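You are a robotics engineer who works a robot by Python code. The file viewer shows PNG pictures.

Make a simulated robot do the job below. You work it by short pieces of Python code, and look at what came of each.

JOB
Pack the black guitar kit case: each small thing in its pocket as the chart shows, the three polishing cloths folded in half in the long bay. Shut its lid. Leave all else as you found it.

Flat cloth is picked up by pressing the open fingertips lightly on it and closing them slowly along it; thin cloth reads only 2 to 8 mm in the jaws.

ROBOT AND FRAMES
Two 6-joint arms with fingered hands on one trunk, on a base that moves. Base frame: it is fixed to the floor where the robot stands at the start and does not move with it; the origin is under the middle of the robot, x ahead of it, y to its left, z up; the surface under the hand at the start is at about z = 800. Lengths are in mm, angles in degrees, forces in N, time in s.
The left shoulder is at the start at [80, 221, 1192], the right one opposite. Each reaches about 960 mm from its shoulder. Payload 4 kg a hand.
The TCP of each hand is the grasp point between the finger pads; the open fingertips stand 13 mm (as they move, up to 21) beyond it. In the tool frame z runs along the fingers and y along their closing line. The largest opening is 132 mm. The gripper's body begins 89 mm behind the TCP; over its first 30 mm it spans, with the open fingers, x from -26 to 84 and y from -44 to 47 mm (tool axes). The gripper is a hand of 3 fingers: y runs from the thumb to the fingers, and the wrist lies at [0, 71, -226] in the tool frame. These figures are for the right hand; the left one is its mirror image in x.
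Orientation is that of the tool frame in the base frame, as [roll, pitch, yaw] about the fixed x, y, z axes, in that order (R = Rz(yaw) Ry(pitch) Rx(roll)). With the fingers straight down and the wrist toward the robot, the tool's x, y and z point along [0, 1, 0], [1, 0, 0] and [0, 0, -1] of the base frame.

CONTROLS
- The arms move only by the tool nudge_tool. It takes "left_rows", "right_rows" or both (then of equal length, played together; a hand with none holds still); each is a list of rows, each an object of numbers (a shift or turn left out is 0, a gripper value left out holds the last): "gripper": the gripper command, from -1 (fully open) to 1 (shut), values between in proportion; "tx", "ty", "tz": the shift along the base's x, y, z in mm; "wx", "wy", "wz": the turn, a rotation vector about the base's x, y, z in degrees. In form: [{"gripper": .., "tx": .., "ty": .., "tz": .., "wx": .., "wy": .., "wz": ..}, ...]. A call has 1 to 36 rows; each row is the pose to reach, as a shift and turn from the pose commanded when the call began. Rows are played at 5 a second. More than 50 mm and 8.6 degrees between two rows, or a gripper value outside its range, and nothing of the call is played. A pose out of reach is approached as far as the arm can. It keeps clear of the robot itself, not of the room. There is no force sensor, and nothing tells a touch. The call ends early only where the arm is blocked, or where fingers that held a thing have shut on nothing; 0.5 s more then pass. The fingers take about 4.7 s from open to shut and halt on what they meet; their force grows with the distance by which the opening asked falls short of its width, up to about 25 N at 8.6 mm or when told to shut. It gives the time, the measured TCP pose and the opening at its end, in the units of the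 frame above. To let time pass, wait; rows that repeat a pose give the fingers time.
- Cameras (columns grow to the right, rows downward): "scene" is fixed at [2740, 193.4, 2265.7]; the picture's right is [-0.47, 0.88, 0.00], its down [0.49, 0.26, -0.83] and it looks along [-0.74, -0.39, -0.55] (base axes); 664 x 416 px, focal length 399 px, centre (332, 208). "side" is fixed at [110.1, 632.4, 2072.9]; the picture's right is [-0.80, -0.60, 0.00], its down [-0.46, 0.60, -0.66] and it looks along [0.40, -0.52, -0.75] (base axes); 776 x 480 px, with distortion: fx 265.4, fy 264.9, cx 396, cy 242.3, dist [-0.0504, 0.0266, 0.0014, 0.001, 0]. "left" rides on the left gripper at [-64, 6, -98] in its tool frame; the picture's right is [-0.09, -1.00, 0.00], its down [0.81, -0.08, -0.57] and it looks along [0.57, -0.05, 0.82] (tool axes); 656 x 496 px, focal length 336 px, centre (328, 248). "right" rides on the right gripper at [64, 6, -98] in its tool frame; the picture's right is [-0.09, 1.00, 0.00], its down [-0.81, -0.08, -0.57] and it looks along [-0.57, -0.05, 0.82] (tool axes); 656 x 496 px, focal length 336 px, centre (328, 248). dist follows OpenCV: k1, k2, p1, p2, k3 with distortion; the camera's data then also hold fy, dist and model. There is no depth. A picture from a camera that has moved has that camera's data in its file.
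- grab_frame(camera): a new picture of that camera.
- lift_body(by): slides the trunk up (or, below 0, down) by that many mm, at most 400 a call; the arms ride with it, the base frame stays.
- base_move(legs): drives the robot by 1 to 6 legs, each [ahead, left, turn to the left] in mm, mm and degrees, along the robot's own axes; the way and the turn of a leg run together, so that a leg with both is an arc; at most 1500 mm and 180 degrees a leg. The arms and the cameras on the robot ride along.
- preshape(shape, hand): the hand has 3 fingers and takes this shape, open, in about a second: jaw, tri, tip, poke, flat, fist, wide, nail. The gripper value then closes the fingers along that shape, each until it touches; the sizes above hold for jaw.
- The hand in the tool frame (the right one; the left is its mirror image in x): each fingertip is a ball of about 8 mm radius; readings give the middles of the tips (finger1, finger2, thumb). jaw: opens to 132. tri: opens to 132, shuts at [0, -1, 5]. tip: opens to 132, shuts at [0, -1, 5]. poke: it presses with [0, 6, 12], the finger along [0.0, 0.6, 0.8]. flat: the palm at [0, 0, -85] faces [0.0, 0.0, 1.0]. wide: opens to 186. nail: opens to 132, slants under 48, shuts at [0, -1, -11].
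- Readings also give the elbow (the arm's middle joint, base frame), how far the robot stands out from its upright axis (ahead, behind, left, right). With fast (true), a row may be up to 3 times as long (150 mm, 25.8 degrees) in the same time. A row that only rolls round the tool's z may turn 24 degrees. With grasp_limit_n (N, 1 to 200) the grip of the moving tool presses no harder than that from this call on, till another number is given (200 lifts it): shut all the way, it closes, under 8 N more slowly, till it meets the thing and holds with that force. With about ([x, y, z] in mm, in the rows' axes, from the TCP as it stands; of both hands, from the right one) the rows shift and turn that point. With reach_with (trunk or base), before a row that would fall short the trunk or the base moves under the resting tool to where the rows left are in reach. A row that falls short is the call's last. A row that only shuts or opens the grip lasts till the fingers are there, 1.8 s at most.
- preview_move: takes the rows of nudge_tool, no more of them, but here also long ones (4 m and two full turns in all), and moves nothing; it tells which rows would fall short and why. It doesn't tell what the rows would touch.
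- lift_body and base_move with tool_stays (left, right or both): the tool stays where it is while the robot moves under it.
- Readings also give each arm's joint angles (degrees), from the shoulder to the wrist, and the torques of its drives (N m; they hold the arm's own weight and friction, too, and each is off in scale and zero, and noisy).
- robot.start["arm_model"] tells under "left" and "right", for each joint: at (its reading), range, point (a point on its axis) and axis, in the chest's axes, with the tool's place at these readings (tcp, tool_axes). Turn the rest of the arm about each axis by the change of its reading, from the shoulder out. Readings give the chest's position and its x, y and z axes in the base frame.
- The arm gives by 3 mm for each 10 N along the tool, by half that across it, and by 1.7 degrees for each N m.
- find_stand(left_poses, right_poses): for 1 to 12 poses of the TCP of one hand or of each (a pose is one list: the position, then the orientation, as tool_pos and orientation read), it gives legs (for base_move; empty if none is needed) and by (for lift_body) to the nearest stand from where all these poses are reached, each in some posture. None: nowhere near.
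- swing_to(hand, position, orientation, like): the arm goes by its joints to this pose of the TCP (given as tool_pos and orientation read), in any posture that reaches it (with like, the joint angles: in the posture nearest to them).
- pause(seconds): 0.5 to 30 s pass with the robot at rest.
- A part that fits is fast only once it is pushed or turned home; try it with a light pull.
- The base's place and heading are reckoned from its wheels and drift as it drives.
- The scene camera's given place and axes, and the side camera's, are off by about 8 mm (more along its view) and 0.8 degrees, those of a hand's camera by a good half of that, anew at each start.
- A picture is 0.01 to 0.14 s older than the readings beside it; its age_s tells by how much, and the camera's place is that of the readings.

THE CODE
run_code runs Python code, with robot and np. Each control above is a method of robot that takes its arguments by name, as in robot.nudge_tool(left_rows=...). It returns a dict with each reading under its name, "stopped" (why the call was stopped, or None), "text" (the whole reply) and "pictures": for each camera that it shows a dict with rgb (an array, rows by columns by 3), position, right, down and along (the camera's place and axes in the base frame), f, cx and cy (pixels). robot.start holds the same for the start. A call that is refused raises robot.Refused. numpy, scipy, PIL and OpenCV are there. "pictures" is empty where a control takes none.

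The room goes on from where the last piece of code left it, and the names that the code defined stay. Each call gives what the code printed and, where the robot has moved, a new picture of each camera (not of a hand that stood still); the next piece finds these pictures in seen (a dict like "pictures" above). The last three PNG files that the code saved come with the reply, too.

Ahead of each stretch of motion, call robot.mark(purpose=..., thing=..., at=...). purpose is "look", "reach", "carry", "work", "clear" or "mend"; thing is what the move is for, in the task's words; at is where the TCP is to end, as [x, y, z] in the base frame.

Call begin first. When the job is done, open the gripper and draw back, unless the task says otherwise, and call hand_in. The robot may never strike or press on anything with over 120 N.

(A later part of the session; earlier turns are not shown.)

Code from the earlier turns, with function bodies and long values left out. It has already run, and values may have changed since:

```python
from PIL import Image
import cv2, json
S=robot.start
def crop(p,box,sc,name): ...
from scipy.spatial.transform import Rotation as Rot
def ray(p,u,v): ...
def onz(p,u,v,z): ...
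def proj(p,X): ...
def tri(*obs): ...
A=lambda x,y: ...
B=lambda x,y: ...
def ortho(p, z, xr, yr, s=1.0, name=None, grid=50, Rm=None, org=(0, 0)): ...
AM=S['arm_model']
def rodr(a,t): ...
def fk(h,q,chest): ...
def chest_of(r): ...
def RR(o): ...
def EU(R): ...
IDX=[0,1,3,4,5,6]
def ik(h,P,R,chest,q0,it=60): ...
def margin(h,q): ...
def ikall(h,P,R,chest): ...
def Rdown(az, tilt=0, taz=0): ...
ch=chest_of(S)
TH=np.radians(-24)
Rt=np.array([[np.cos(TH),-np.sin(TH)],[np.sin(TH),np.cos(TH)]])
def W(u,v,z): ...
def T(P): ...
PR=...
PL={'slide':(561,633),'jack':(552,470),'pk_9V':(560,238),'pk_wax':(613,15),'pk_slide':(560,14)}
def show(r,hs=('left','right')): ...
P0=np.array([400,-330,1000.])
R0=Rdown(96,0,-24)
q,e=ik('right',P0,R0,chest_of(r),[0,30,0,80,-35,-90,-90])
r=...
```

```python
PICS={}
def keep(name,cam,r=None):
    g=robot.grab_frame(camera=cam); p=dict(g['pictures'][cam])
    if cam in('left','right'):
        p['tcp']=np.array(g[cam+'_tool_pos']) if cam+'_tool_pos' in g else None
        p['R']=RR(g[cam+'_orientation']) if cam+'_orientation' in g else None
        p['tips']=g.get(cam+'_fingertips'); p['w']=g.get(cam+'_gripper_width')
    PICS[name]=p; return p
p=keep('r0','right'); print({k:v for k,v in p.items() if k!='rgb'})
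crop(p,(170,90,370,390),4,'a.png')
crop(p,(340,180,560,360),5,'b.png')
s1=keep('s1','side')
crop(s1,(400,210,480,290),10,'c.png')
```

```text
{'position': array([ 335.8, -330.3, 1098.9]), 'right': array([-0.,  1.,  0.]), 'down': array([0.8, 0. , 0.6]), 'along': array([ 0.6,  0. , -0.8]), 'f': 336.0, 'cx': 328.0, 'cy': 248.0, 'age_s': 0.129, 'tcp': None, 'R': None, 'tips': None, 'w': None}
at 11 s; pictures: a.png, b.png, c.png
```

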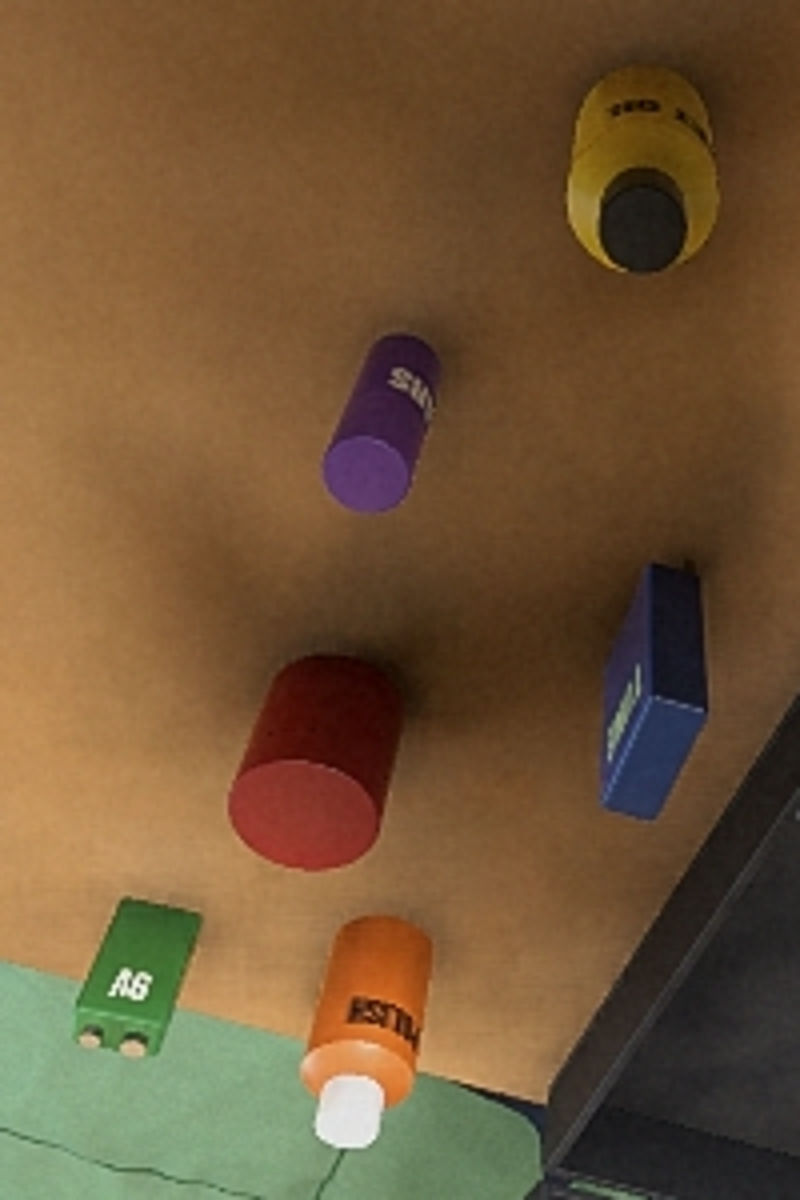

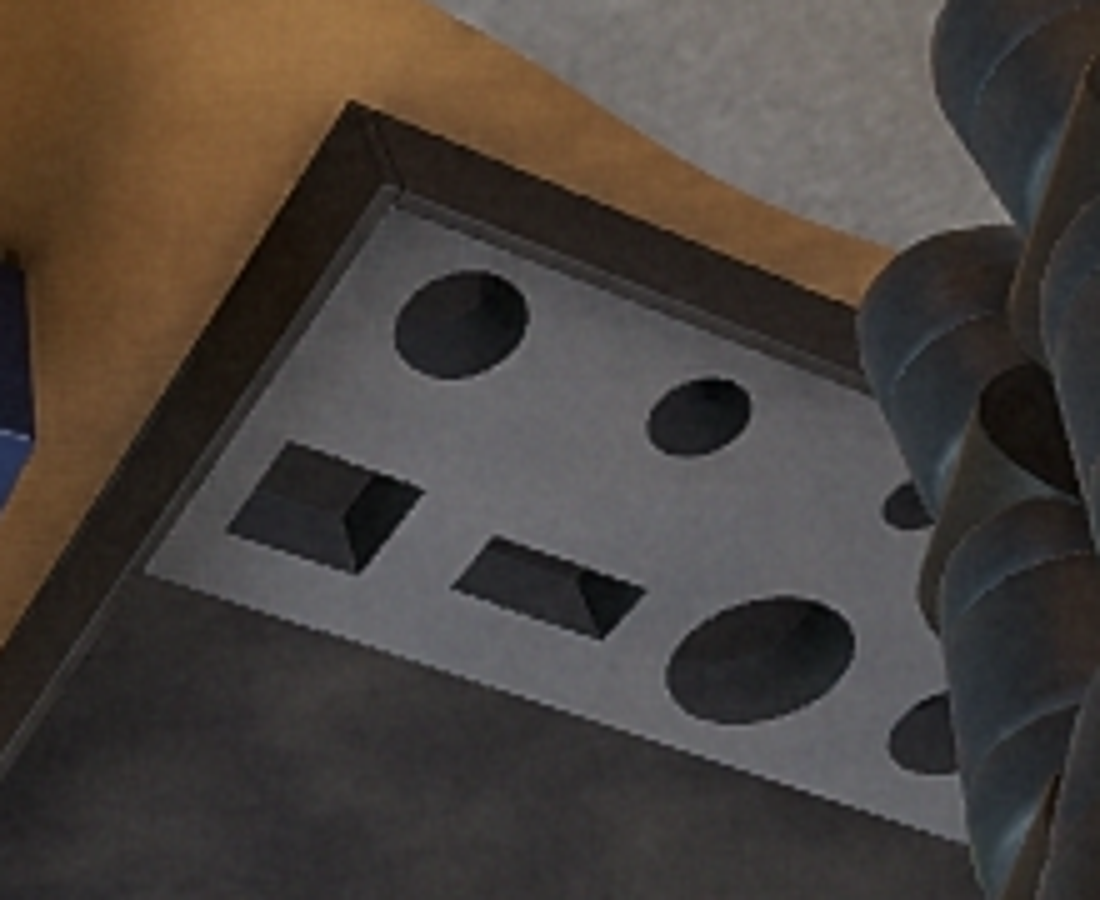

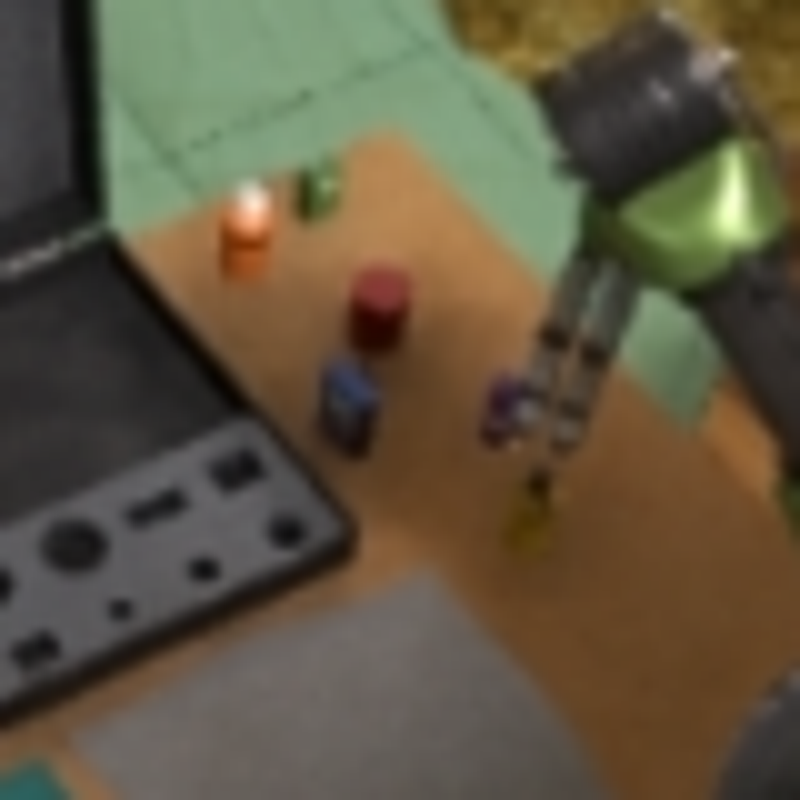

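```python
np.set_printoptions(precision=1,suppress=True,linewidth=160)
p=PICS['r0']
a=lambda x,y:(170+x/4-.5,90+y/4-.5)
b=lambda x,y:(340+x/5-.5,180+y/5-.5)
def height(p,foot,top,z0):
    F=onz(p,*foot,z0); o,d=ray(p,*top); t=((F-o)[:2]@d[:2])/(d[:2]@d[:2]); return F,(o+t*d)
for z0 in(795,800):
    print('z0',z0)
    print('case corner',height(p,b(352,100),b(390,186),z0))
    print('tuner c1',height(p,a(651,565),a(651,698),z0))
    print('tuner c2',height(p,a(697,572),a(706,710),z0))
    print('9V c1',height(p,a(123,897),a(78,1008),z0))
    print('9V c2',height(p,a(201,912),a(165,1025),z0))
    print('picks',height(p,a(345,654),a(308,760),z0))
    print('lube',height(p,a(408,334),a(368,436),z0))
    print('oil',height(p,a(642,66),a(642,186),z0))
    print('polish',height(p,a(390,916),a(348,1108),z0))
print('tuner top',[T(onz(p,*a(*c),850)) for c in((651,698),(706,710),(656,821),(602,808))])
print('9V top',[T(onz(p,*a(*c),841)) for c in((78,1008),(165,1025),(157,1058),(73,1040))])
for n,cs in dict(wax=((288,441),(426,491),(357,574),(225,528)),tuner=((492,535),(648,590),(602,640),(451,586)),foam=((398,205),(145,570),(965,840),(868,394))).items():
    print(n,[T(onz(p,*b(*c),825)) for c in cs])
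for n,c in dict(slide=(461,325),lube=(699,417),picks=(760,660)).items(): print(n,T(onz(p,*b(*c),825)))
ortho(p,825,(520,860),(-220,200),3,'a.png',grid=20,Rm=Rt);
```

```text
z0 795
case corner (array([ 489.8, -246.6,  795. ]), array([ 489.8, -246.5,  829.6]))
tuner c1 (array([ 527.4, -324. ,  795. ]), array([ 527.4, -324.7,  852.7]))
tuner c2 (array([ 529.5, -311.7,  795. ]), array([ 529.6, -311.9,  854.4]))
9V c1 (array([ 654.3, -491.5,  795. ]), array([ 654.5, -491.1,  839.1]))
9V c2 (array([ 661.1, -467.7,  795. ]), array([ 661.5, -466.8,  839.6]))
picks (array([ 557.4, -409.1,  795. ]), array([ 557. , -410.3,  840.9]))
lube (array([ 462.7, -383.1,  795. ]), array([ 462.3, -383.9,  849.2]))
oil (array([ 401.9, -327.8,  795. ]), array([ 401.9, -328.3,  879.2]))
polish (array([ 662.5, -406.7,  795. ]), array([ 662.3, -407.8,  867.3]))
z0 800
case corner (array([ 487.3, -248. ,  800. ]), array([ 487.2, -247.9,  834.1]))
tuner c1 (array([ 524.3, -324.1,  800. ]), array([ 524.3, -324.8,  856.8]))
tuner c2 (array([ 526.4, -312. ,  800. ]), array([ 526.4, -312.2,  858.4]))
9V c1 (array([ 649.1, -488.9,  800. ]), array([ 649.3, -488.5,  843.4]))
9V c2 (array([ 655.7, -465.5,  800. ]), array([ 656.1, -464.5,  843.9]))
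picks (array([ 553.8, -407.8,  800. ]), array([ 553.3, -409. ,  845.2]))
lube (array([ 460.6, -382.2,  800. ]), array([ 460.2, -383. ,  853.3]))
oil (array([ 400.8, -327.9,  800. ]), array([ 400.8, -328.3,  882.8]))
polish (array([ 657.1, -405.5,  800. ]), array([ 656.9, -406.5,  871.1]))
tuner top [array([615.8, -81.2, 850. ]), array([613.7, -67.8, 850. ]), array([650.8, -63.6, 850. ]), array([652.4, -77.7, 850. ])]
9V top [array([ 795.1, -182.3,  841. ]), array([ 792.3, -157.4,  841. ]), array([ 808.5, -156.1,  841. ]), array([ 810.4, -180.8,  841. ])]
wax [array([609.9,  -9.2, 825. ]), array([609.5,  24.6, 825. ]), array([635.9,  24.2, 825. ]), array([636.2,  -9.1, 825. ])]
tuner [array([614. ,  44.7, 825. ]), array([613.2,  85.9, 825. ]), array([630.2,  86.2, 825. ]), array([630.4,  45.2, 825. ])]
foam [array([552.4, -20. , 825. ]), array([654.2, -19. , 825. ]), array([650. , 213.4, 825. ]), array([550.5,  92.2, 825. ])]
slide [570.5   6.7 825. ]
lube [569.5  64.6 825. ]
picks [620.4 123.3 825. ]
at 11 s; pictures: a.png
```

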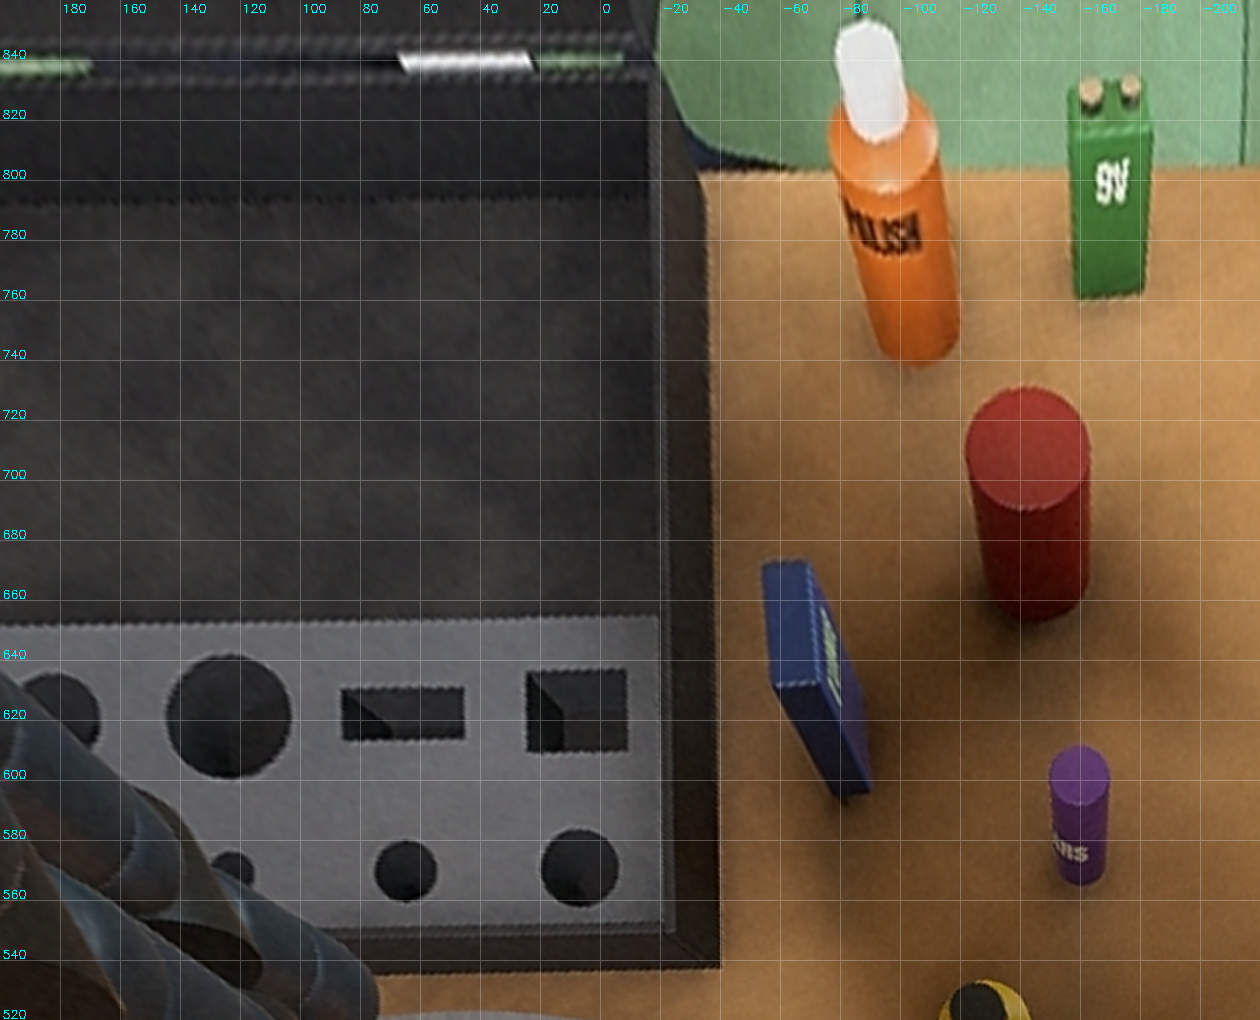

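```python
last=r
def keep(name,cam):
    g=robot.grab_frame(camera=cam); p=dict(g['pictures'][cam]); p['cam']=cam
    if cam in('left','right'):
        p['tcp']=np.array(last[cam+'_tool_pos']); p['R']=RR(last[cam+'_orientation'])
        p['tips']=np.array(last[cam+'_fingertips']); p['w']=last[cam+'_gripper_width']
        # average a few frames against grain
        acc=p['rgb'].astype(np.float32)
        for i in range(3): acc+=robot.grab_frame(camera=cam)['pictures'][cam]['rgb']
        p['rgb']=(acc/4).round().astype(np.uint8)
    PICS[name]=p; return p
def draw(p,curves,box=None,sc=2,name=None,gamma=1.0,pts=()):
    im=p['rgb']
    if gamma!=1: im=(255*(im/255.)**gamma).astype(np.uint8)
    if box is None: box=(0,0,im.shape[1],im.shape[0])
    im=np.array(Image.fromarray(im).crop(box).resize((int((box[2]-box[0])*sc),int((box[3]-box[1])*sc)),Image.BICUBIC))
    f=lambda uv:((np.atleast_2d(uv)+.5-np.array(box[:2]))*sc-.5)
    for uv,col in curves:
        cv2.polylines(im,[np.clip(f(uv)*16,-1e6,1e6).astype(np.int32)],False,col,1,cv2.LINE_AA,4)
    for uv,col in pts:
        for q in f(uv): cv2.circle(im,(int(round(q[0])),int(round(q[1]))),1,col,-1)
    if name: Image.fromarray(im).save(name)
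    return im
def sph(p,C,r,n=48):
    d=C-p['position'];L=np.linalg.norm(d);d=d/L
    e1=np.cross(d,[0.1,0.2,1]);e1/=np.linalg.norm(e1);e2=np.cross(d,e1)
    t=np.linspace(0,2*np.pi,n)
    return C-d*r*r/L+r*np.sqrt(1-r*r/L/L)*(np.outer(np.cos(t),e1)+np.outer(np.sin(t),e2))
for h in('right','left'):
    p=keep(h[0]+'0',h)
    print(p['R'].T@(p['position']-p['tcp']),(p['R'].T@np.stack([p['right'],p['down'],p['along']],1)).T.round(4).tolist())
    cs=[(proj(p,sph(p,p['tcp']+p['R']@t,8)),(0,255,0)) for t in p['tips']]
    draw(p,cs,(0,130,656,400),2.4,h+'.png',0.6)
```

```text
[ 64.2   6.  -98.8] [[-0.0917, 0.9958, -0.0007], [-0.8149, -0.0754, -0.5747], [-0.5723, -0.0521, 0.8184]]
[-63.6   5.3 -97. ] [[-0.0934, -0.9957, 0.0002], [0.814, -0.0764, -0.5758], [0.5733, -0.0536, 0.8176]]
at 11 s; pictures: right.png, left.png
```

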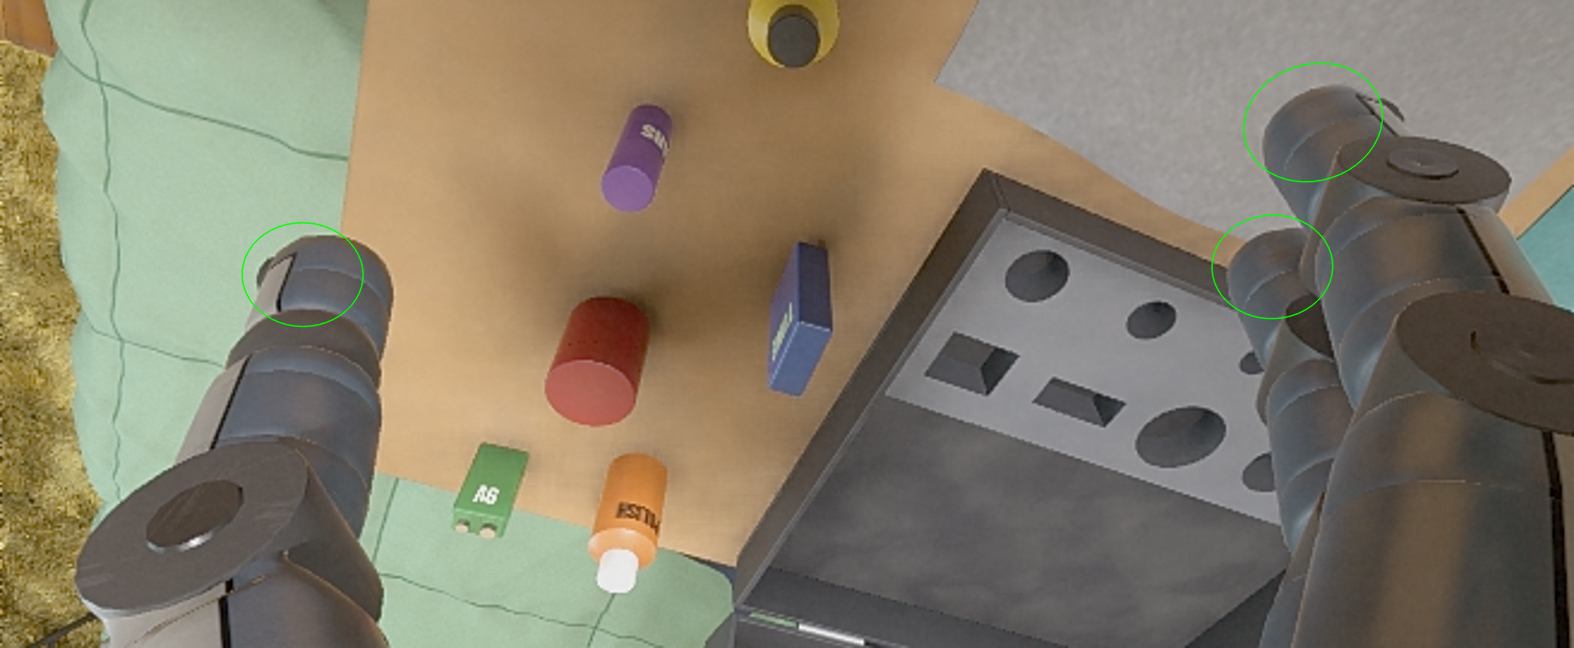

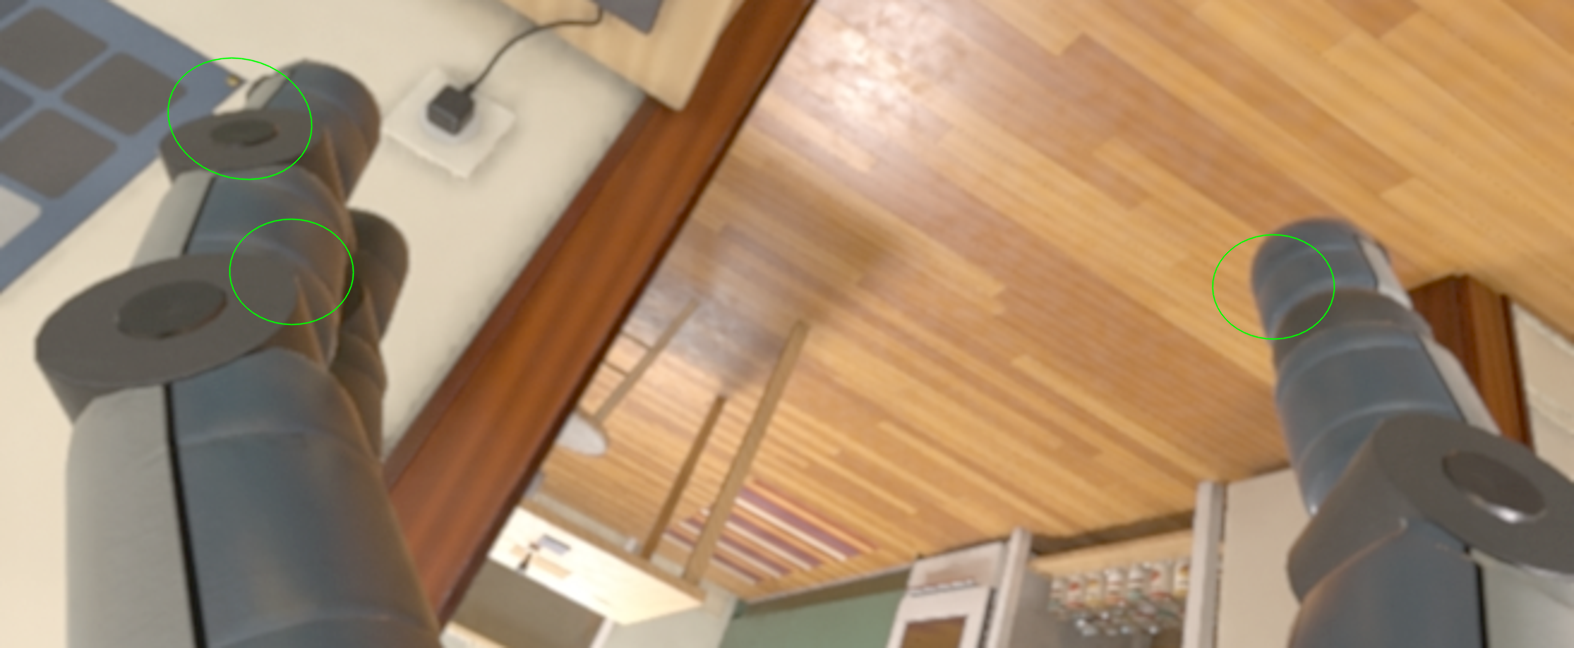

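```python
from scipy.spatial.transform import Slerp
GW={'left':132.,'right':132.}   # commanded openings
def g_of(w): return float(np.clip(1-2*w/132.,-1,1))
def pose(h,r=None):
    r=r or last; return np.array(r[h+'_tool_pos'],float),RR(r[h+'_orientation'])
def dense(P0,R0,w0,wps,blend):
    Ps=[P0];Rs=[R0];ws=[w0]
    for wp in wps:
        Ps.append(np.array(wp[0],float)); Rs.append(Rs[-1] if len(wp)<2 or wp[1] is None else wp[1]); ws.append(ws[-1] if len(wp)<3 or wp[2] is None else wp[2])
    Ps=np.array(Ps); n=len(Ps)-1
    # parameter s in 0..n, corners rounded by quadratic Bezier
    ss=[];PP=[]
    L=np.linalg.norm(np.diff(Ps,axis=0),axis=1)+1e-9
    for s in np.linspace(0,n,200*n+1):
        i=min(int(s),n-1);f=s-i;P=Ps[i]+(Ps[i+1]-Ps[i])*f
        k=int(round(s))
        if 0<k<n and blend>0:
            a=min(.5,blend/L[k-1]);b=min(.5,blend/L[k])
            if k-a<s<k+b:
                t=.5*(s-k+a)/a if s<k else .5+.5*(s-k)/b
                P=(1-t)**2*(Ps[k]-a*(Ps[k]-Ps[k-1]))+2*t*(1-t)*Ps[k]+t*t*(Ps[k]+b*(Ps[k+1]-Ps[k]))
        ss.append(s);PP.append(P)
    ss=np.array(ss)
    return ss,np.array(PP),Slerp(np.arange(n+1),Rot.from_matrix(np.array(Rs)))(ss),np.interp(ss,np.arange(n+1),ws)
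def plan(paths,v=40,om=7,blend=30,gv=5.5,nmin=1,ease=True):
    D={h:dense(*pose(h),GW[h],wps,blend) for h,wps in paths.items()}
    cost=0
    for h,(ss,PP,RS,ww) in D.items():
        c=np.maximum(np.maximum(np.linalg.norm(np.diff(PP,axis=0),axis=1)/v,np.degrees((RS[1:]*RS[:-1].inv()).magnitude())/om),np.abs(np.diff(ww))/gv)
        cost=np.maximum(cost,c)
    C=np.r_[0,np.cumsum(cost+1e-9)]; tot=C[-1]
    N=max(nmin,int(np.ceil(tot))+(2 if ease and tot>1.5 else 0))
    wt=np.ones(N)
    if ease and N>=4: wt[0]=.45;wt[-1]=.3;wt[-2]=.7;wt[1]=.85 if N>4 else wt[1]
    cs=np.cumsum(wt)/wt.sum()*tot
    idx=np.clip(np.searchsorted(C,cs-1e-9),0,len(C)-1); idx[-1]=len(C)-1
    return {h:[(D[h][1][i],D[h][2][i].as_matrix(),D[h][3][i]) for i in idx] for h in D}
def torows(h,pl,P0,R0):
    rows=[]
    for P,R,w in pl:
        d=P-P0;rv=Rot.from_matrix(R@R0.T).as_rotvec(degrees=True)
        rows.append(dict(gripper=round(g_of(w),4),tx=round(d[0],2),ty=round(d[1],2),tz=round(d[2],2),wx=round(rv[0],2),wy=round(rv[1],2),wz=round(rv[2],2)))
    return rows
def chest_fix(h):
    c=chest_of(last); p,R,_,_=fk(h,last[h+'_joint angles'],c); P,Rm=pose(h)
    dR=Rm@R.T; return (dR@(c[0]-p)+P,dR@c[1])
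def check(pl,verbose=True):
    ok=True
    for h,rows in pl.items():
        c=chest_fix(h);q=np.array(last[h+'_joint angles'],float);mm=999;em=0;ez=9999
        for P,R,w in rows:
            q,e=ik(h,P,R,c,q);mm=min(mm,margin(h,q));em=max(em,e);ez=min(ez,fk(h,q,c)[2][3][2])
        if verbose: print(h,len(rows),'rows; margin %.0f err %.1f elbow z %.0f'%(mm,em,ez),'q',q)
        ok&=em<1.5
    return ok
def play(pl,quiet=False,**kw):
    global last
    n=len(next(iter(pl.values()))); base={h:pose(h) for h in pl}
    for i0 in range(0,n,36):
        args={h+'_rows':torows(h,pl[h][i0:i0+36],*base[h]) for h in pl}
        last=robot.nudge_tool(**args,**kw)
        for h in pl: base[h]=pl[h][i0:i0+36][-1][:2]; GW[h]=pl[h][i0:i0+36][-1][2]
        if last['stopped']: break
    if not quiet or last['stopped']:
        print('t',last['clock'],'stopped:',last['stopped'])
        for h in pl:
            P,R=pose(h);print(' ',h,'T',T(P),'miss',P-pl[h][-1][0],Rot.from_matrix(R@pl[h][-1][1].T).as_rotvec(degrees=True),'w',last[h+'_gripper_width'],'q',np.array(last[h+'_joint angles']).round())
    return last
def go(h,wps,purpose=None,thing=None,force=False,kw={},**k):
    pl=plan({h:wps},**k)
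    if not check(pl) and not force: raise RuntimeError('IK')
    if purpose: robot.mark(purpose=purpose,thing=thing,at=[round(float(x),1) for x in pl[h][-1][0]])
    return play(pl,**kw)
go('right',[((410,-322,945),Rdown(126),100)],'reach','fret oil')
p=keep('r1','right'); print(p['R'].T@(p['position']-p['tcp']),p['tips'])
```

```text
right 8 rows; margin 4 err 0.0 elbow z 1035 q [   9.4  -11.7    0.   131.6  -26.7  -88.5 -142. ]
t 13.5 stopped: None
  right T [ 505.1 -127.9  944.3] miss [-0.6 -0.3 -0.7] [-0.1 -0.1  0.3] w 94.5 q [  10.  -12.    0.  132.  -26.  -88. -142.]
[ 64.1   6.3 -98.7] [[ 11.6  52.9   6.1]
 [-11.7  53.3   5.9]
 [  0.4 -53.3   5.3]]
at 13 s; pictures: scene, right, side
```

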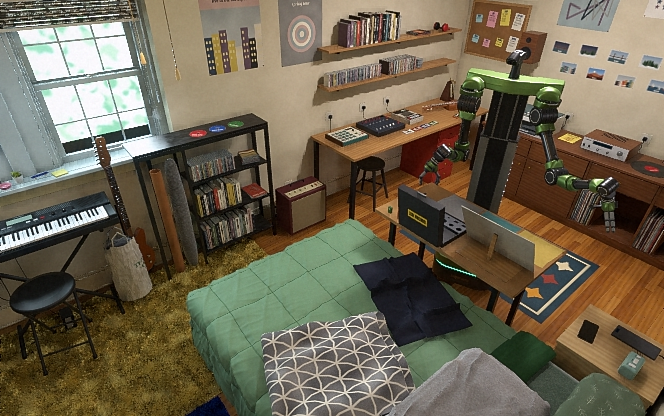

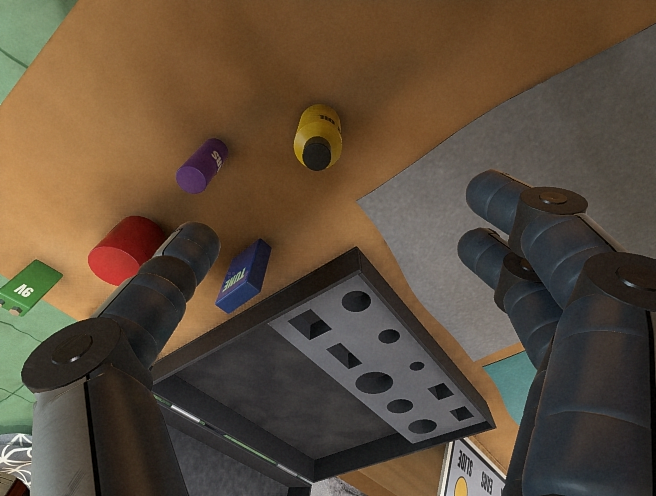

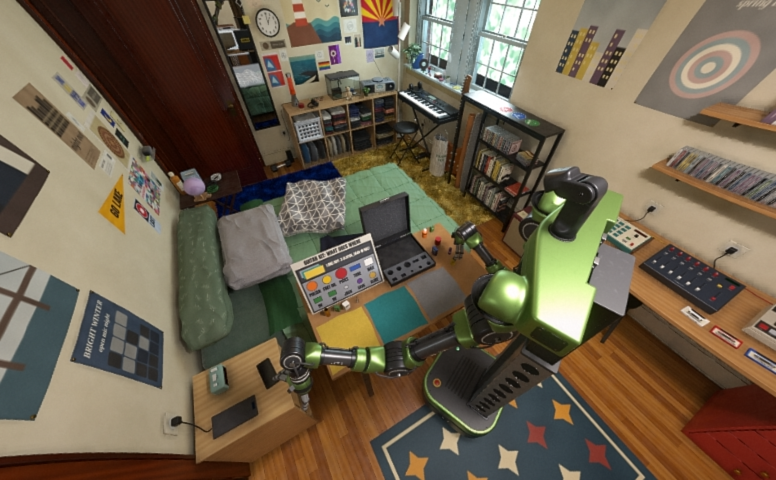

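```python
p=PICS['r1']
draw(p,[],(250,235,510,455),5,'a.png',0.7)
draw(p,[],(160,85,360,325),5,'b.png',0.7)
ortho(p,825,(520,700),(-50,300),4,'c.png',grid=20,Rm=Rt);
```

```text
at 13 s; pictures: a.png, b.png, c.png
```

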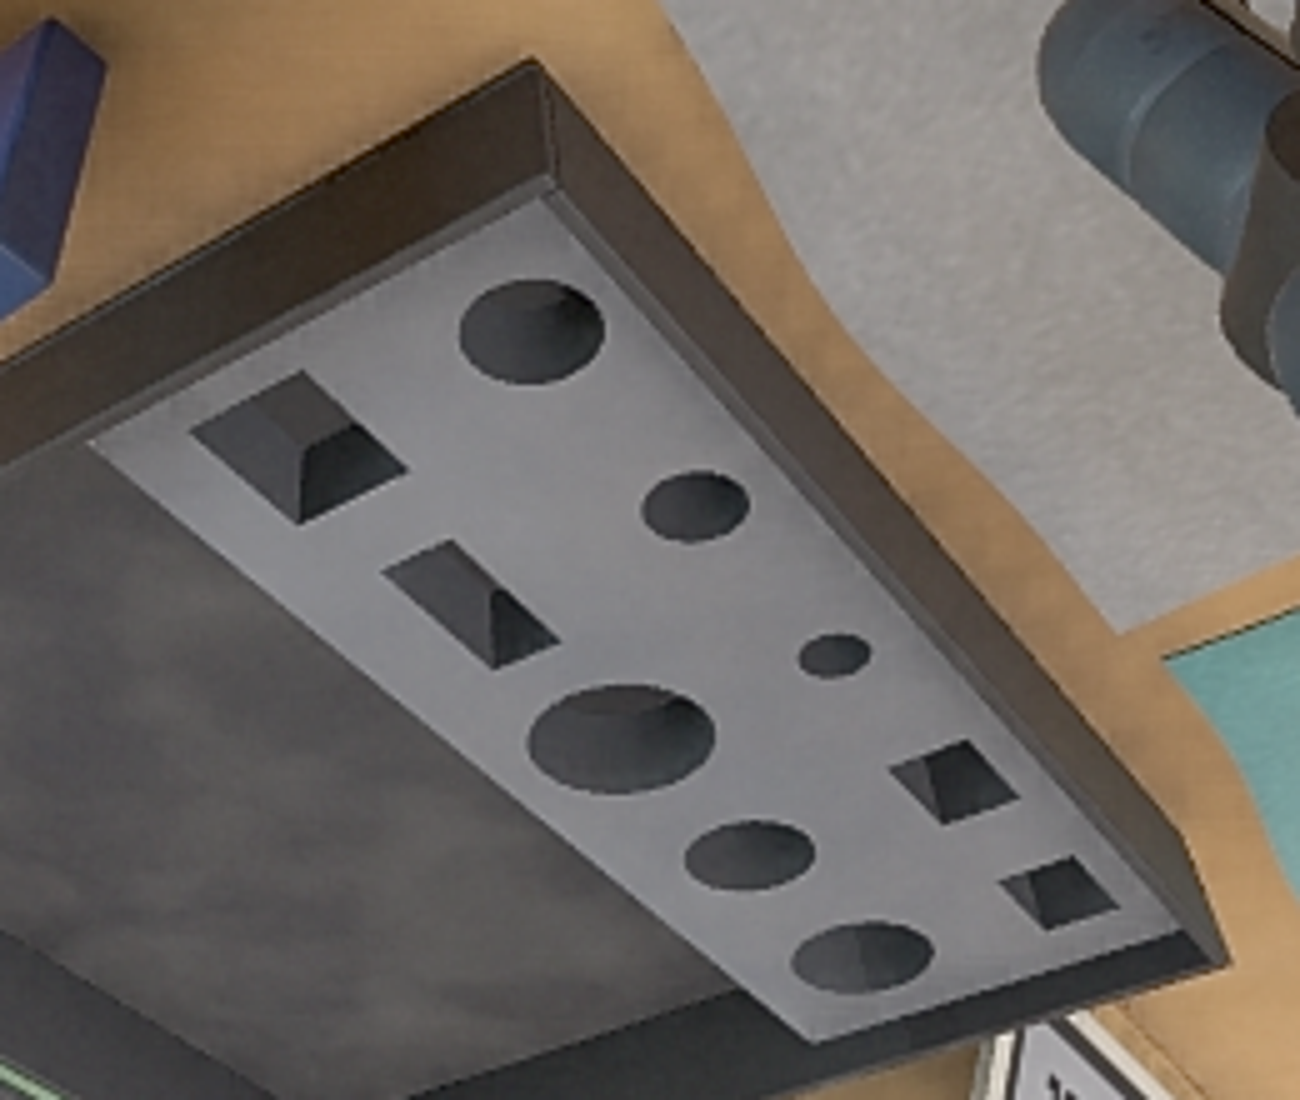

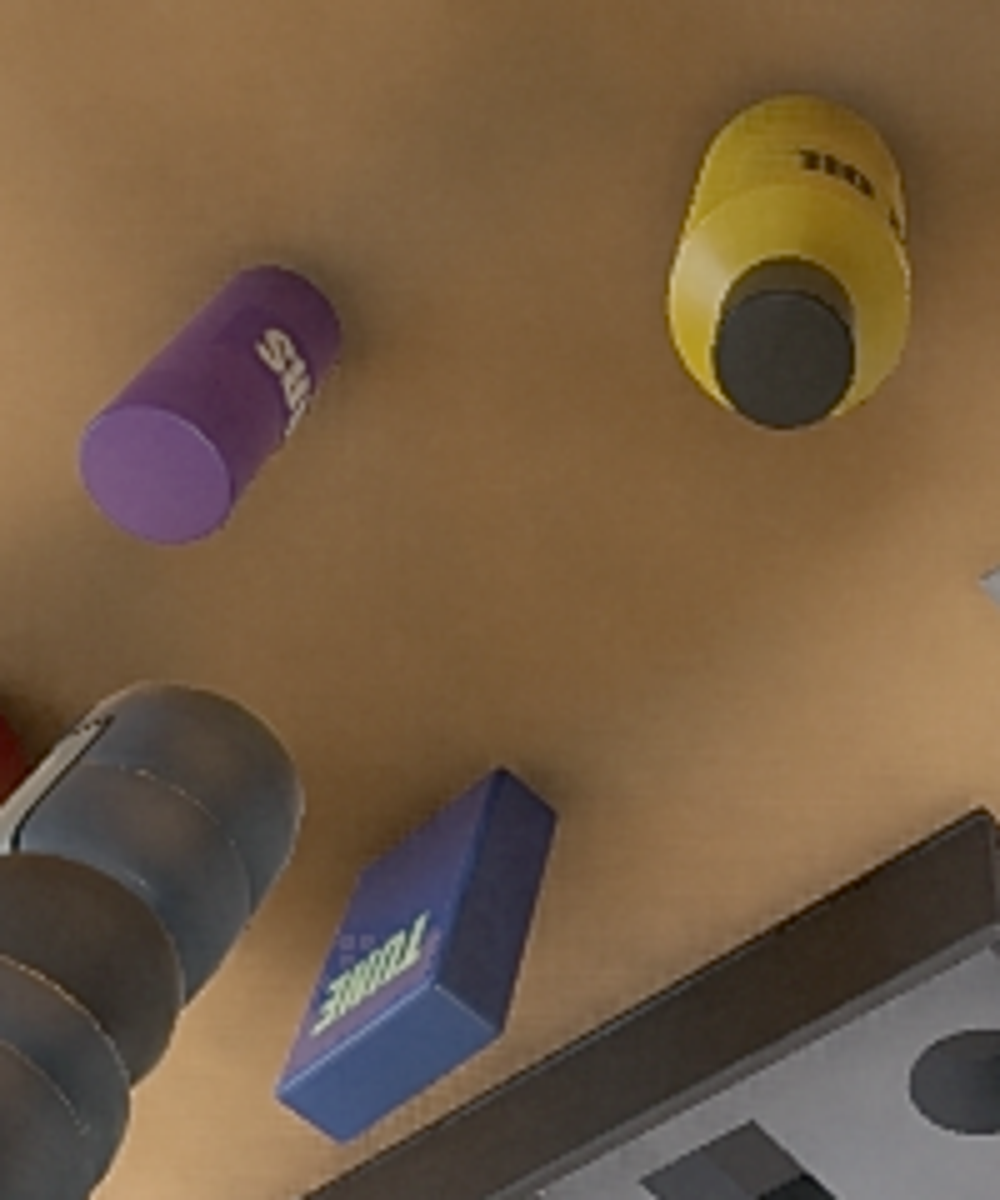

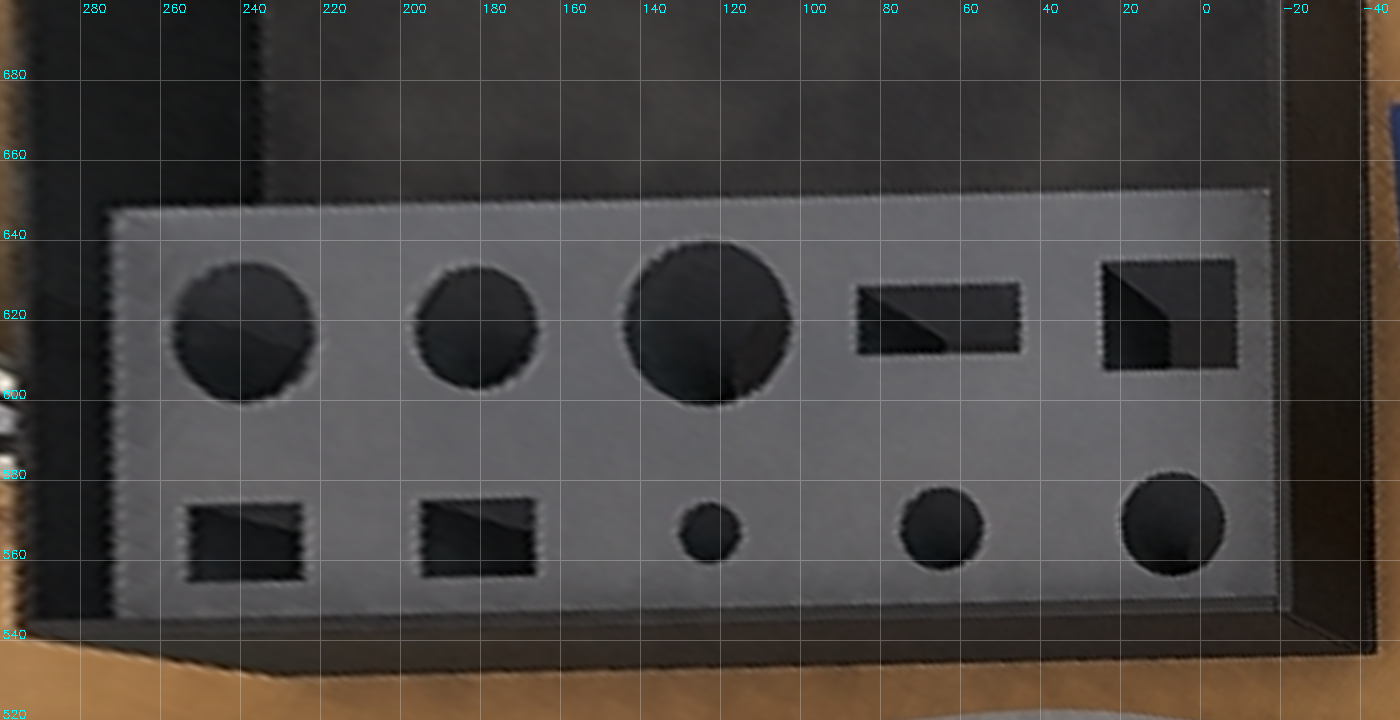

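```python
from scipy.ndimage import map_coordinates, gaussian_filter
V={};SG={}
def par(n,val,sg):
    V[n]=float(val);SG[n]=(float(val),float(sg))
for h in('left','right'):
    for k in'xyz': par(h+'_t'+k,0,5); par(h+'_r'+k,0,.6)
par('cu',593.5,20);par('cv',123,20);par('cth',1,3);par('cz',825,10);par('pitch',58,2);par('gap',51,2);par('zt',797,10);par('tipr',8.3,.5)
PK={'polish':(1,2,'c',17.7),'oil':(1,1,'c',15.5),'picks':(1,0,'c',20.8),'tuner':(1,-1,'r',8.6,20.5),'wax':(1,-2,'r',13.4,16.8),
    '9Va':(-1,2,'r',9.7,14.5),'9Vb':(-1,1,'r',9.7,14.5),'jack':(-1,0,'c',7.7),'ears':(-1,-1,'c',10.4),'slide':(-1,-2,'c',12.9)}
for n,k in PK.items():
    par('pk_'+n+'_a',k[3],2)
    if k[2]=='r': par('pk_'+n+'_b',k[4],2)
def Wn(P): P=np.atleast_2d(P); return np.c_[P[:,:2]@Rt.T,P[:,2]]
def rot2(th): t=np.radians(th); return np.array([[np.cos(t),-np.sin(t)],[np.sin(t),np.cos(t)]])
def caseW(V,a,b,z):
    q=np.c_[np.atleast_1d(a),np.atleast_1d(b)]@rot2(V['cth']).T+[V['cu'],V['cv']]
    return Wn(np.c_[q,np.zeros(len(q))+z])
def pkpos(n,V=V): k=PK[n]; return caseW(V,k[0]*V['gap']/2,k[1]*V['pitch'],V['cz'])[0]
def cam(p,V=V):
    h=p['cam'];n=p['name']
    M=np.stack([p['right'],p['down'],p['along']],1)
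    dt=np.array([V[h+'_t'+k] for k in'xyz']);dr=np.array([V[h+'_r'+k] for k in'xyz'])
    pos=p['position']+M@dt; M=M@Rot.from_rotvec(dr,degrees=True).as_matrix()
    if n+'_px' in V and not p.get('toolframe'):
        pos=pos+[V[n+'_p'+k] for k in'xyz']; M=Rot.from_rotvec([V[n+'_w'+k] for k in'xyz'],degrees=True).as_matrix()@M
    q=dict(p);q.update(position=pos,right=M[:,0],down=M[:,1],along=M[:,2],cx=p['cx']-.5,cy=p['cy']-.5);return q
def addpic(n):
    p=PICS[n];p['name']=n
    for k in'xyz': par(n+'_p'+k,0,.35); par(n+'_w'+k,0,.07)
    lab=cv2.cvtColor((255*(p['rgb']/255.)**.7).astype(np.uint8),cv2.COLOR_RGB2LAB).astype(np.float32)
    p['lab']=gaussian_filter(lab,(.6,.6,0))
def rectpts(a,b,n=6):
    t=np.linspace(-.75,.75,n);o=np.ones(n)
    return np.r_[np.c_[a*o,b*t],np.c_[-a*t,b*o],np.c_[-a*o,-b*t],np.c_[a*t,-b*o]], np.repeat([[0,1],[-1,0],[0,-1],[1,0]],n,0)
def c_pocket(n):
    def f(V,c):
        k=PK[n]
        if k[2]=='c':
            t=np.linspace(0,2*np.pi,24,endpoint=False);q=V['pk_'+n+'_a']*np.c_[np.cos(t),np.sin(t)];d=np.c_[-np.sin(t),np.cos(t)]
        else: q,d=rectpts(V['pk_'+n+'_a'],V['pk_'+n+'_b'])
        q=q+[k[0]*V['gap']/2,k[1]*V['pitch']]
        return caseW(V,q[:,0],q[:,1],V['cz']),caseW(V,*(q+.1*d).T,V['cz'])
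    return f
# things: profile circles (r name, z name) about a vertical axis, or a box
def item_frame(V,n):
    R=Rot.from_euler('xyz',[V.get(n+'_ax',0),V.get(n+'_ay',0),V.get(n+'_th',0)-24],degrees=True).as_matrix()
    return W(V[n+'_u'],V[n+'_v'],V['zt']+V.get(n+'_dz',0)),R
def kind(n): return n.split('@')[0]
def c_cyl(n,rn,z0,z1,parts):
    def f(V,c):
        O,R=item_frame(V,n);k=kind(n);r=V[k+rn];za=V[k+z0] if z0 else 0;zb=V[k+z1]
        C=R.T@(c['position']-O);ph=np.arctan2(C[1],C[0]);al=np.arccos(min(.999,r/np.hypot(C[0],C[1])))
        A=[];Bq=[]
        def arc(t,z):
            A.append(np.c_[r*np.cos(t),r*np.sin(t),0*t+z]);Bq.append(np.c_[r*np.cos(t+.01),r*np.sin(t+.01),0*t+z])
        if 'b' in parts: arc(ph+al*np.linspace(-.9,.9,10),za)
        if 't' in parts: arc(ph+np.linspace(0,2*np.pi,20,endpoint=False),zb)
        if 's' in parts:
            for s in(1,-1):
                z=za+(zb-za)*np.linspace(.1,.9,8);t=ph+s*al+0*z
                A.append(np.c_[r*np.cos(t),r*np.sin(t),z]);Bq.append(np.c_[r*np.cos(t),r*np.sin(t),z+.1*s])
        return np.vstack(A)@R.T+O,np.vstack(Bq)@R.T+O
    return f
def c_box(n):
    def f(V,c):
        O,R=item_frame(V,n);k=kind(n);a,b,H=V[k+'_a'],V[k+'_b'],V[k+'_h']
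        key=(n,c['name'])
        if key not in VIS:
            C=R.T@(c['position']-O);VIS[key]=[C[0]>a+8,C[1]>b+8,C[0]<-a-8,C[1]<-b-8]
        vis=VIS[key]
        q,d=rectpts(a,b,5);A=[np.c_[q,np.full(20,H)]];D=[np.c_[d,np.zeros(20)]]
        cs=[(a,b),(-a,b),(-a,-b),(a,-b)]
        for i in range(4):
            if vis[i]: A.append(np.c_[q[5*i:5*i+5],np.zeros(5)]);D.append(np.c_[d[5*i:5*i+5],np.zeros(5)])
            if vis[i] or vis[(i+1)%4]: A.append(np.c_[np.tile(cs[i],(6,1)),H*np.linspace(.12,.88,6)]);D.append(np.tile([0,0,1.],(6,1)))
        A=np.vstack(A);D=np.vstack(D);return A@R.T+O,(A+.1*D)@R.T+O
    return f
VIS={}
def c_tip(i,a0,a1):
    def f(V,c):
        p=PICS[c['name']];c0=cam(dict(p,toolframe=True),V)
        C=p['tcp']+p['R']@p['tips'][i];r=V['tipr'];d=C-c0['position'];L=np.linalg.norm(d);d/=L
        e1=c0['right']-d*(d@c0['right']);e1/=np.linalg.norm(e1);e2=-np.cross(d,e1)
        out=[]
        for dt in(0,.01):
            t=np.radians(np.linspace(a0,a1,10))+dt
            X=C-d*r*r/L+r*np.sqrt(1-r*r/L/L)*(np.outer(np.cos(t),e1)+np.outer(np.sin(t),e2))
            M0=np.stack([c0['right'],c0['down'],c0['along']],1);M=np.stack([c['right'],c['down'],c['along']],1)
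            out.append((X-c0['position'])@M0@M.T+c['position'])
        return out
    return f
OBS={}
def obs(pic,name,f,wt=1.,mask=None): OBS[(pic,name)]=dict(pic=pic,f=f,wt=wt,mask=mask)
def search(o,rng,thr=2.):
    p=PICS[o['pic']];c=cam(p);A,Bq=o['f'](V,c);a=np.atleast_2d(proj(c,A));t=np.atleast_2d(proj(c,Bq))-a;t/=np.linalg.norm(t,axis=1)[:,None]+1e-12
    n=np.c_[t[:,1],-t[:,0]];s=np.arange(-rng-1,rng+1.01,.25)
    prof=0
    for dt in(-.7,0,.7):
        Q=a[:,None]+s[None,:,None]*n[:,None]+dt*t[:,None]
        prof=prof+np.stack([map_coordinates(p['lab'][...,k],[Q[...,1],Q[...,0]],order=1,mode='nearest') for k in range(3)],-1)/3
    g=np.linalg.norm((prof[:,4:]-prof[:,:-4])*[1,1.5,1.5],axis=-1);s=s[2:-2]
    i=np.argmax(g*np.exp(-(s/(1.3*rng))**2),1);i=np.clip(i,1,len(s)-2);j=np.arange(len(a))
    for _ in range(3): i=np.clip(i+np.where(g[j,i+1]>g[j,i],1,np.where(g[j,i-1]>g[j,i],-1,0)),1,len(s)-2)
    den=g[j,i-1]-2*g[j,i]+g[j,i+1];off=s[i]+.25*np.clip(.5*(g[j,i-1]-g[j,i+1])/np.where(den<0,den,-1e9),-1,1)
    ok=(g[j,i]>thr)&(np.abs(off)<rng)&(a[:,0]>4)&(a[:,0]<651)&(a[:,1]>4)&(a[:,1]<491)
    if o['mask'] is not None: ok&=o['mask'](a)
    o.update(m=a+off[:,None]*n,n=n,ok=ok)
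def resid(V,keys):
    out=[];cs={}
    for k in keys:
        o=OBS[k]
        if o['pic'] not in cs: cs[o['pic']]=cam(PICS[o['pic']],V)
        c=cs[o['pic']];a=np.atleast_2d(proj(c,o['f'](V,c)[0]))
        out.append((((a-o['m'])*o['n']).sum(1))[o['ok']])
    return out
class Spy(dict):
    def __getitem__(s,k): s.used.add(k); return dict.__getitem__(s,k)
    def get(s,k,d=None):
        if k in s: s.used.add(k)
        return dict.get(s,k,d)
COV={}
def fit(keys=None,free=None,rngs=(3,2,1.5),sig=.5,verbose=True):
    keys=list(OBS) if keys is None else keys
    for rng in rngs:
        if rng:
            for k in keys: search(OBS[k],rng)
        use={}
        for k in keys:
            sp=Spy(V);sp.used=set();resid(sp,[k]);use[k]=sp.used
        names=sorted(n for n in set().union(*use.values()) if free is None or free(n));ix={n:i for i,n in enumerate(names)}
        for it in range(4):
            H=np.diag([1/SG[n][1]**2 for n in names]);g=np.array([(V[n]-SG[n][0])/SG[n][1]**2 for n in names])
            for k in keys:
                r0=resid(V,[k])[0]
                if not len(r0): continue
                ns=[n for n in use[k] if n in ix];J=np.zeros((len(r0),len(ns)))
                for j,n in enumerate(ns):
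                    v0=V[n];V[n]=v0+.01;J[:,j]=(resid(V,[k])[0]-r0)/.01;V[n]=v0
                w=OBS[k]['wt']/sig**2/(1+(r0/max(.5,(rng or 1.5)/3))**2);ii=[ix[n] for n in ns]
                H[np.ix_(ii,ii)]+=J.T@(w[:,None]*J);g[ii]+=J.T@(w*r0)
            d=-np.linalg.solve(H,g)
            for n in names: V[n]+=d[ix[n]]
    Ci=np.sqrt(np.diag(np.linalg.inv(H)))
    for n in names: COV[n]=Ci[ix[n]]
    if verbose:
        for k,r0 in zip(keys,resid(V,keys)):
            if verbose>1 or (len(r0) and np.median(np.abs(r0))>.45): print(k,len(r0),'med %.2f'%np.median(np.abs(r0)) if len(r0) else '')
    return names
def pv(*pre):
    print('  '.join('%s %.2f(%.2f)'%(n,V[n],COV.get(n,-1)) for n in V if any(n.startswith(x) for x in pre)))
def over(pic,box=None,sc=2,name='a.png',gamma=.7):
    p=PICS[pic];c=cam(p);pts=[]
    for k,o in OBS.items():
        if o['pic']==pic:
            pts.append((proj(c,o['f'](V,c)[0]),(0,255,0)))
            if 'm' in o and o['ok'].any(): pts.append((o['m'][o['ok']],(255,0,0)))
    draw(p,[],box,sc,name,gamma,pts)
addpic('r0');addpic('r1')
for n in PK: obs('r1','pk_'+n,c_pocket(n))
for n in('wax','tuner','picks','slide','ears'): obs('r0','pk_'+n,c_pocket(n))
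obs('r1','thumb',c_tip(2,-20,110),.3);obs('r1','f1',c_tip(0,80,200),.3);obs('r1','f2',c_tip(1,80,200),.3)
obs('r0','thumb',c_tip(2,10,110),.3);obs('r0','f1',c_tip(0,90,180),.3);obs('r0','f2',c_tip(1,90,180),.3)
V['right_tx']=-2.5;V['right_ty']=-2
fit(rngs=(7,5,3,2),verbose=2);pv('right','c','pitch','gap','pk','tipr')
over('r0',(90,130,600,380),3,'a.png');over('r1',(150,150,560,460),3,'b.png')
```

```text
('r1', 'pk_polish') 24 med 0.11
('r1', 'pk_oil') 24 med 0.04
('r1', 'pk_picks') 24 med 0.08
('r1', 'pk_tuner') 24 med 0.05
('r1', 'pk_wax') 24 med 0.05
('r1', 'pk_9Va') 24 med 0.09
('r1', 'pk_9Vb') 24 med 0.06
('r1', 'pk_jack') 24 med 0.08
('r1', 'pk_ears') 24 med 0.06
('r1', 'pk_slide') 24 med 0.10
('r0', 'pk_wax') 24 med 0.04
('r0', 'pk_tuner') 24 med 0.04
('r0', 'pk_picks') 24 med 0.12
('r0', 'pk_slide') 24 med 0.14
('r0', 'pk_ears') 24 med 0.09
('r1', 'thumb') 10 med 0.39
('r1', 'f1') 10 med 1.23
('r1', 'f2') 10 med 0.40
('r0', 'thumb') 10 med 0.83
('r0', 'f1') 10 med 0.18
('r0', 'f2') 10 med 1.34
right_tx -3.65(0.43)  right_rx -0.08(0.09)  right_ty -2.48(0.30)  right_ry -0.13(0.16)  right_tz -1.88(0.42)  right_rz -0.24(0.08)  cu 593.67(1.63)  cv 117.91(3.54)  cth 1.28(0.12)  cz 826.09(2.80)  pitch 57.70(0.69)  gap 52.40(0.61)  tipr 7.97(0.20)  pk_polish_a 17.54(0.28)  pk_oil_a 15.25(0.24)  pk_picks_a 20.64(0.26)  pk_tuner_a 8.59(0.16)  pk_tuner_b 20.29(0.28)  pk_wax_a 13.69(0.20)  pk_wax_b 16.72(0.23)  pk_9Va_a 9.62(0.23)  pk_9Va_b 14.10(0.37)  pk_9Vb_a 9.68(0.21)  pk_9Vb_b 14.15(0.33)  pk_jack_a 7.45(0.16)  pk_ears_a 10.23(0.15)  pk_slide_a 12.94(0.17)
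at 13 s; pictures: a.png, b.png
```

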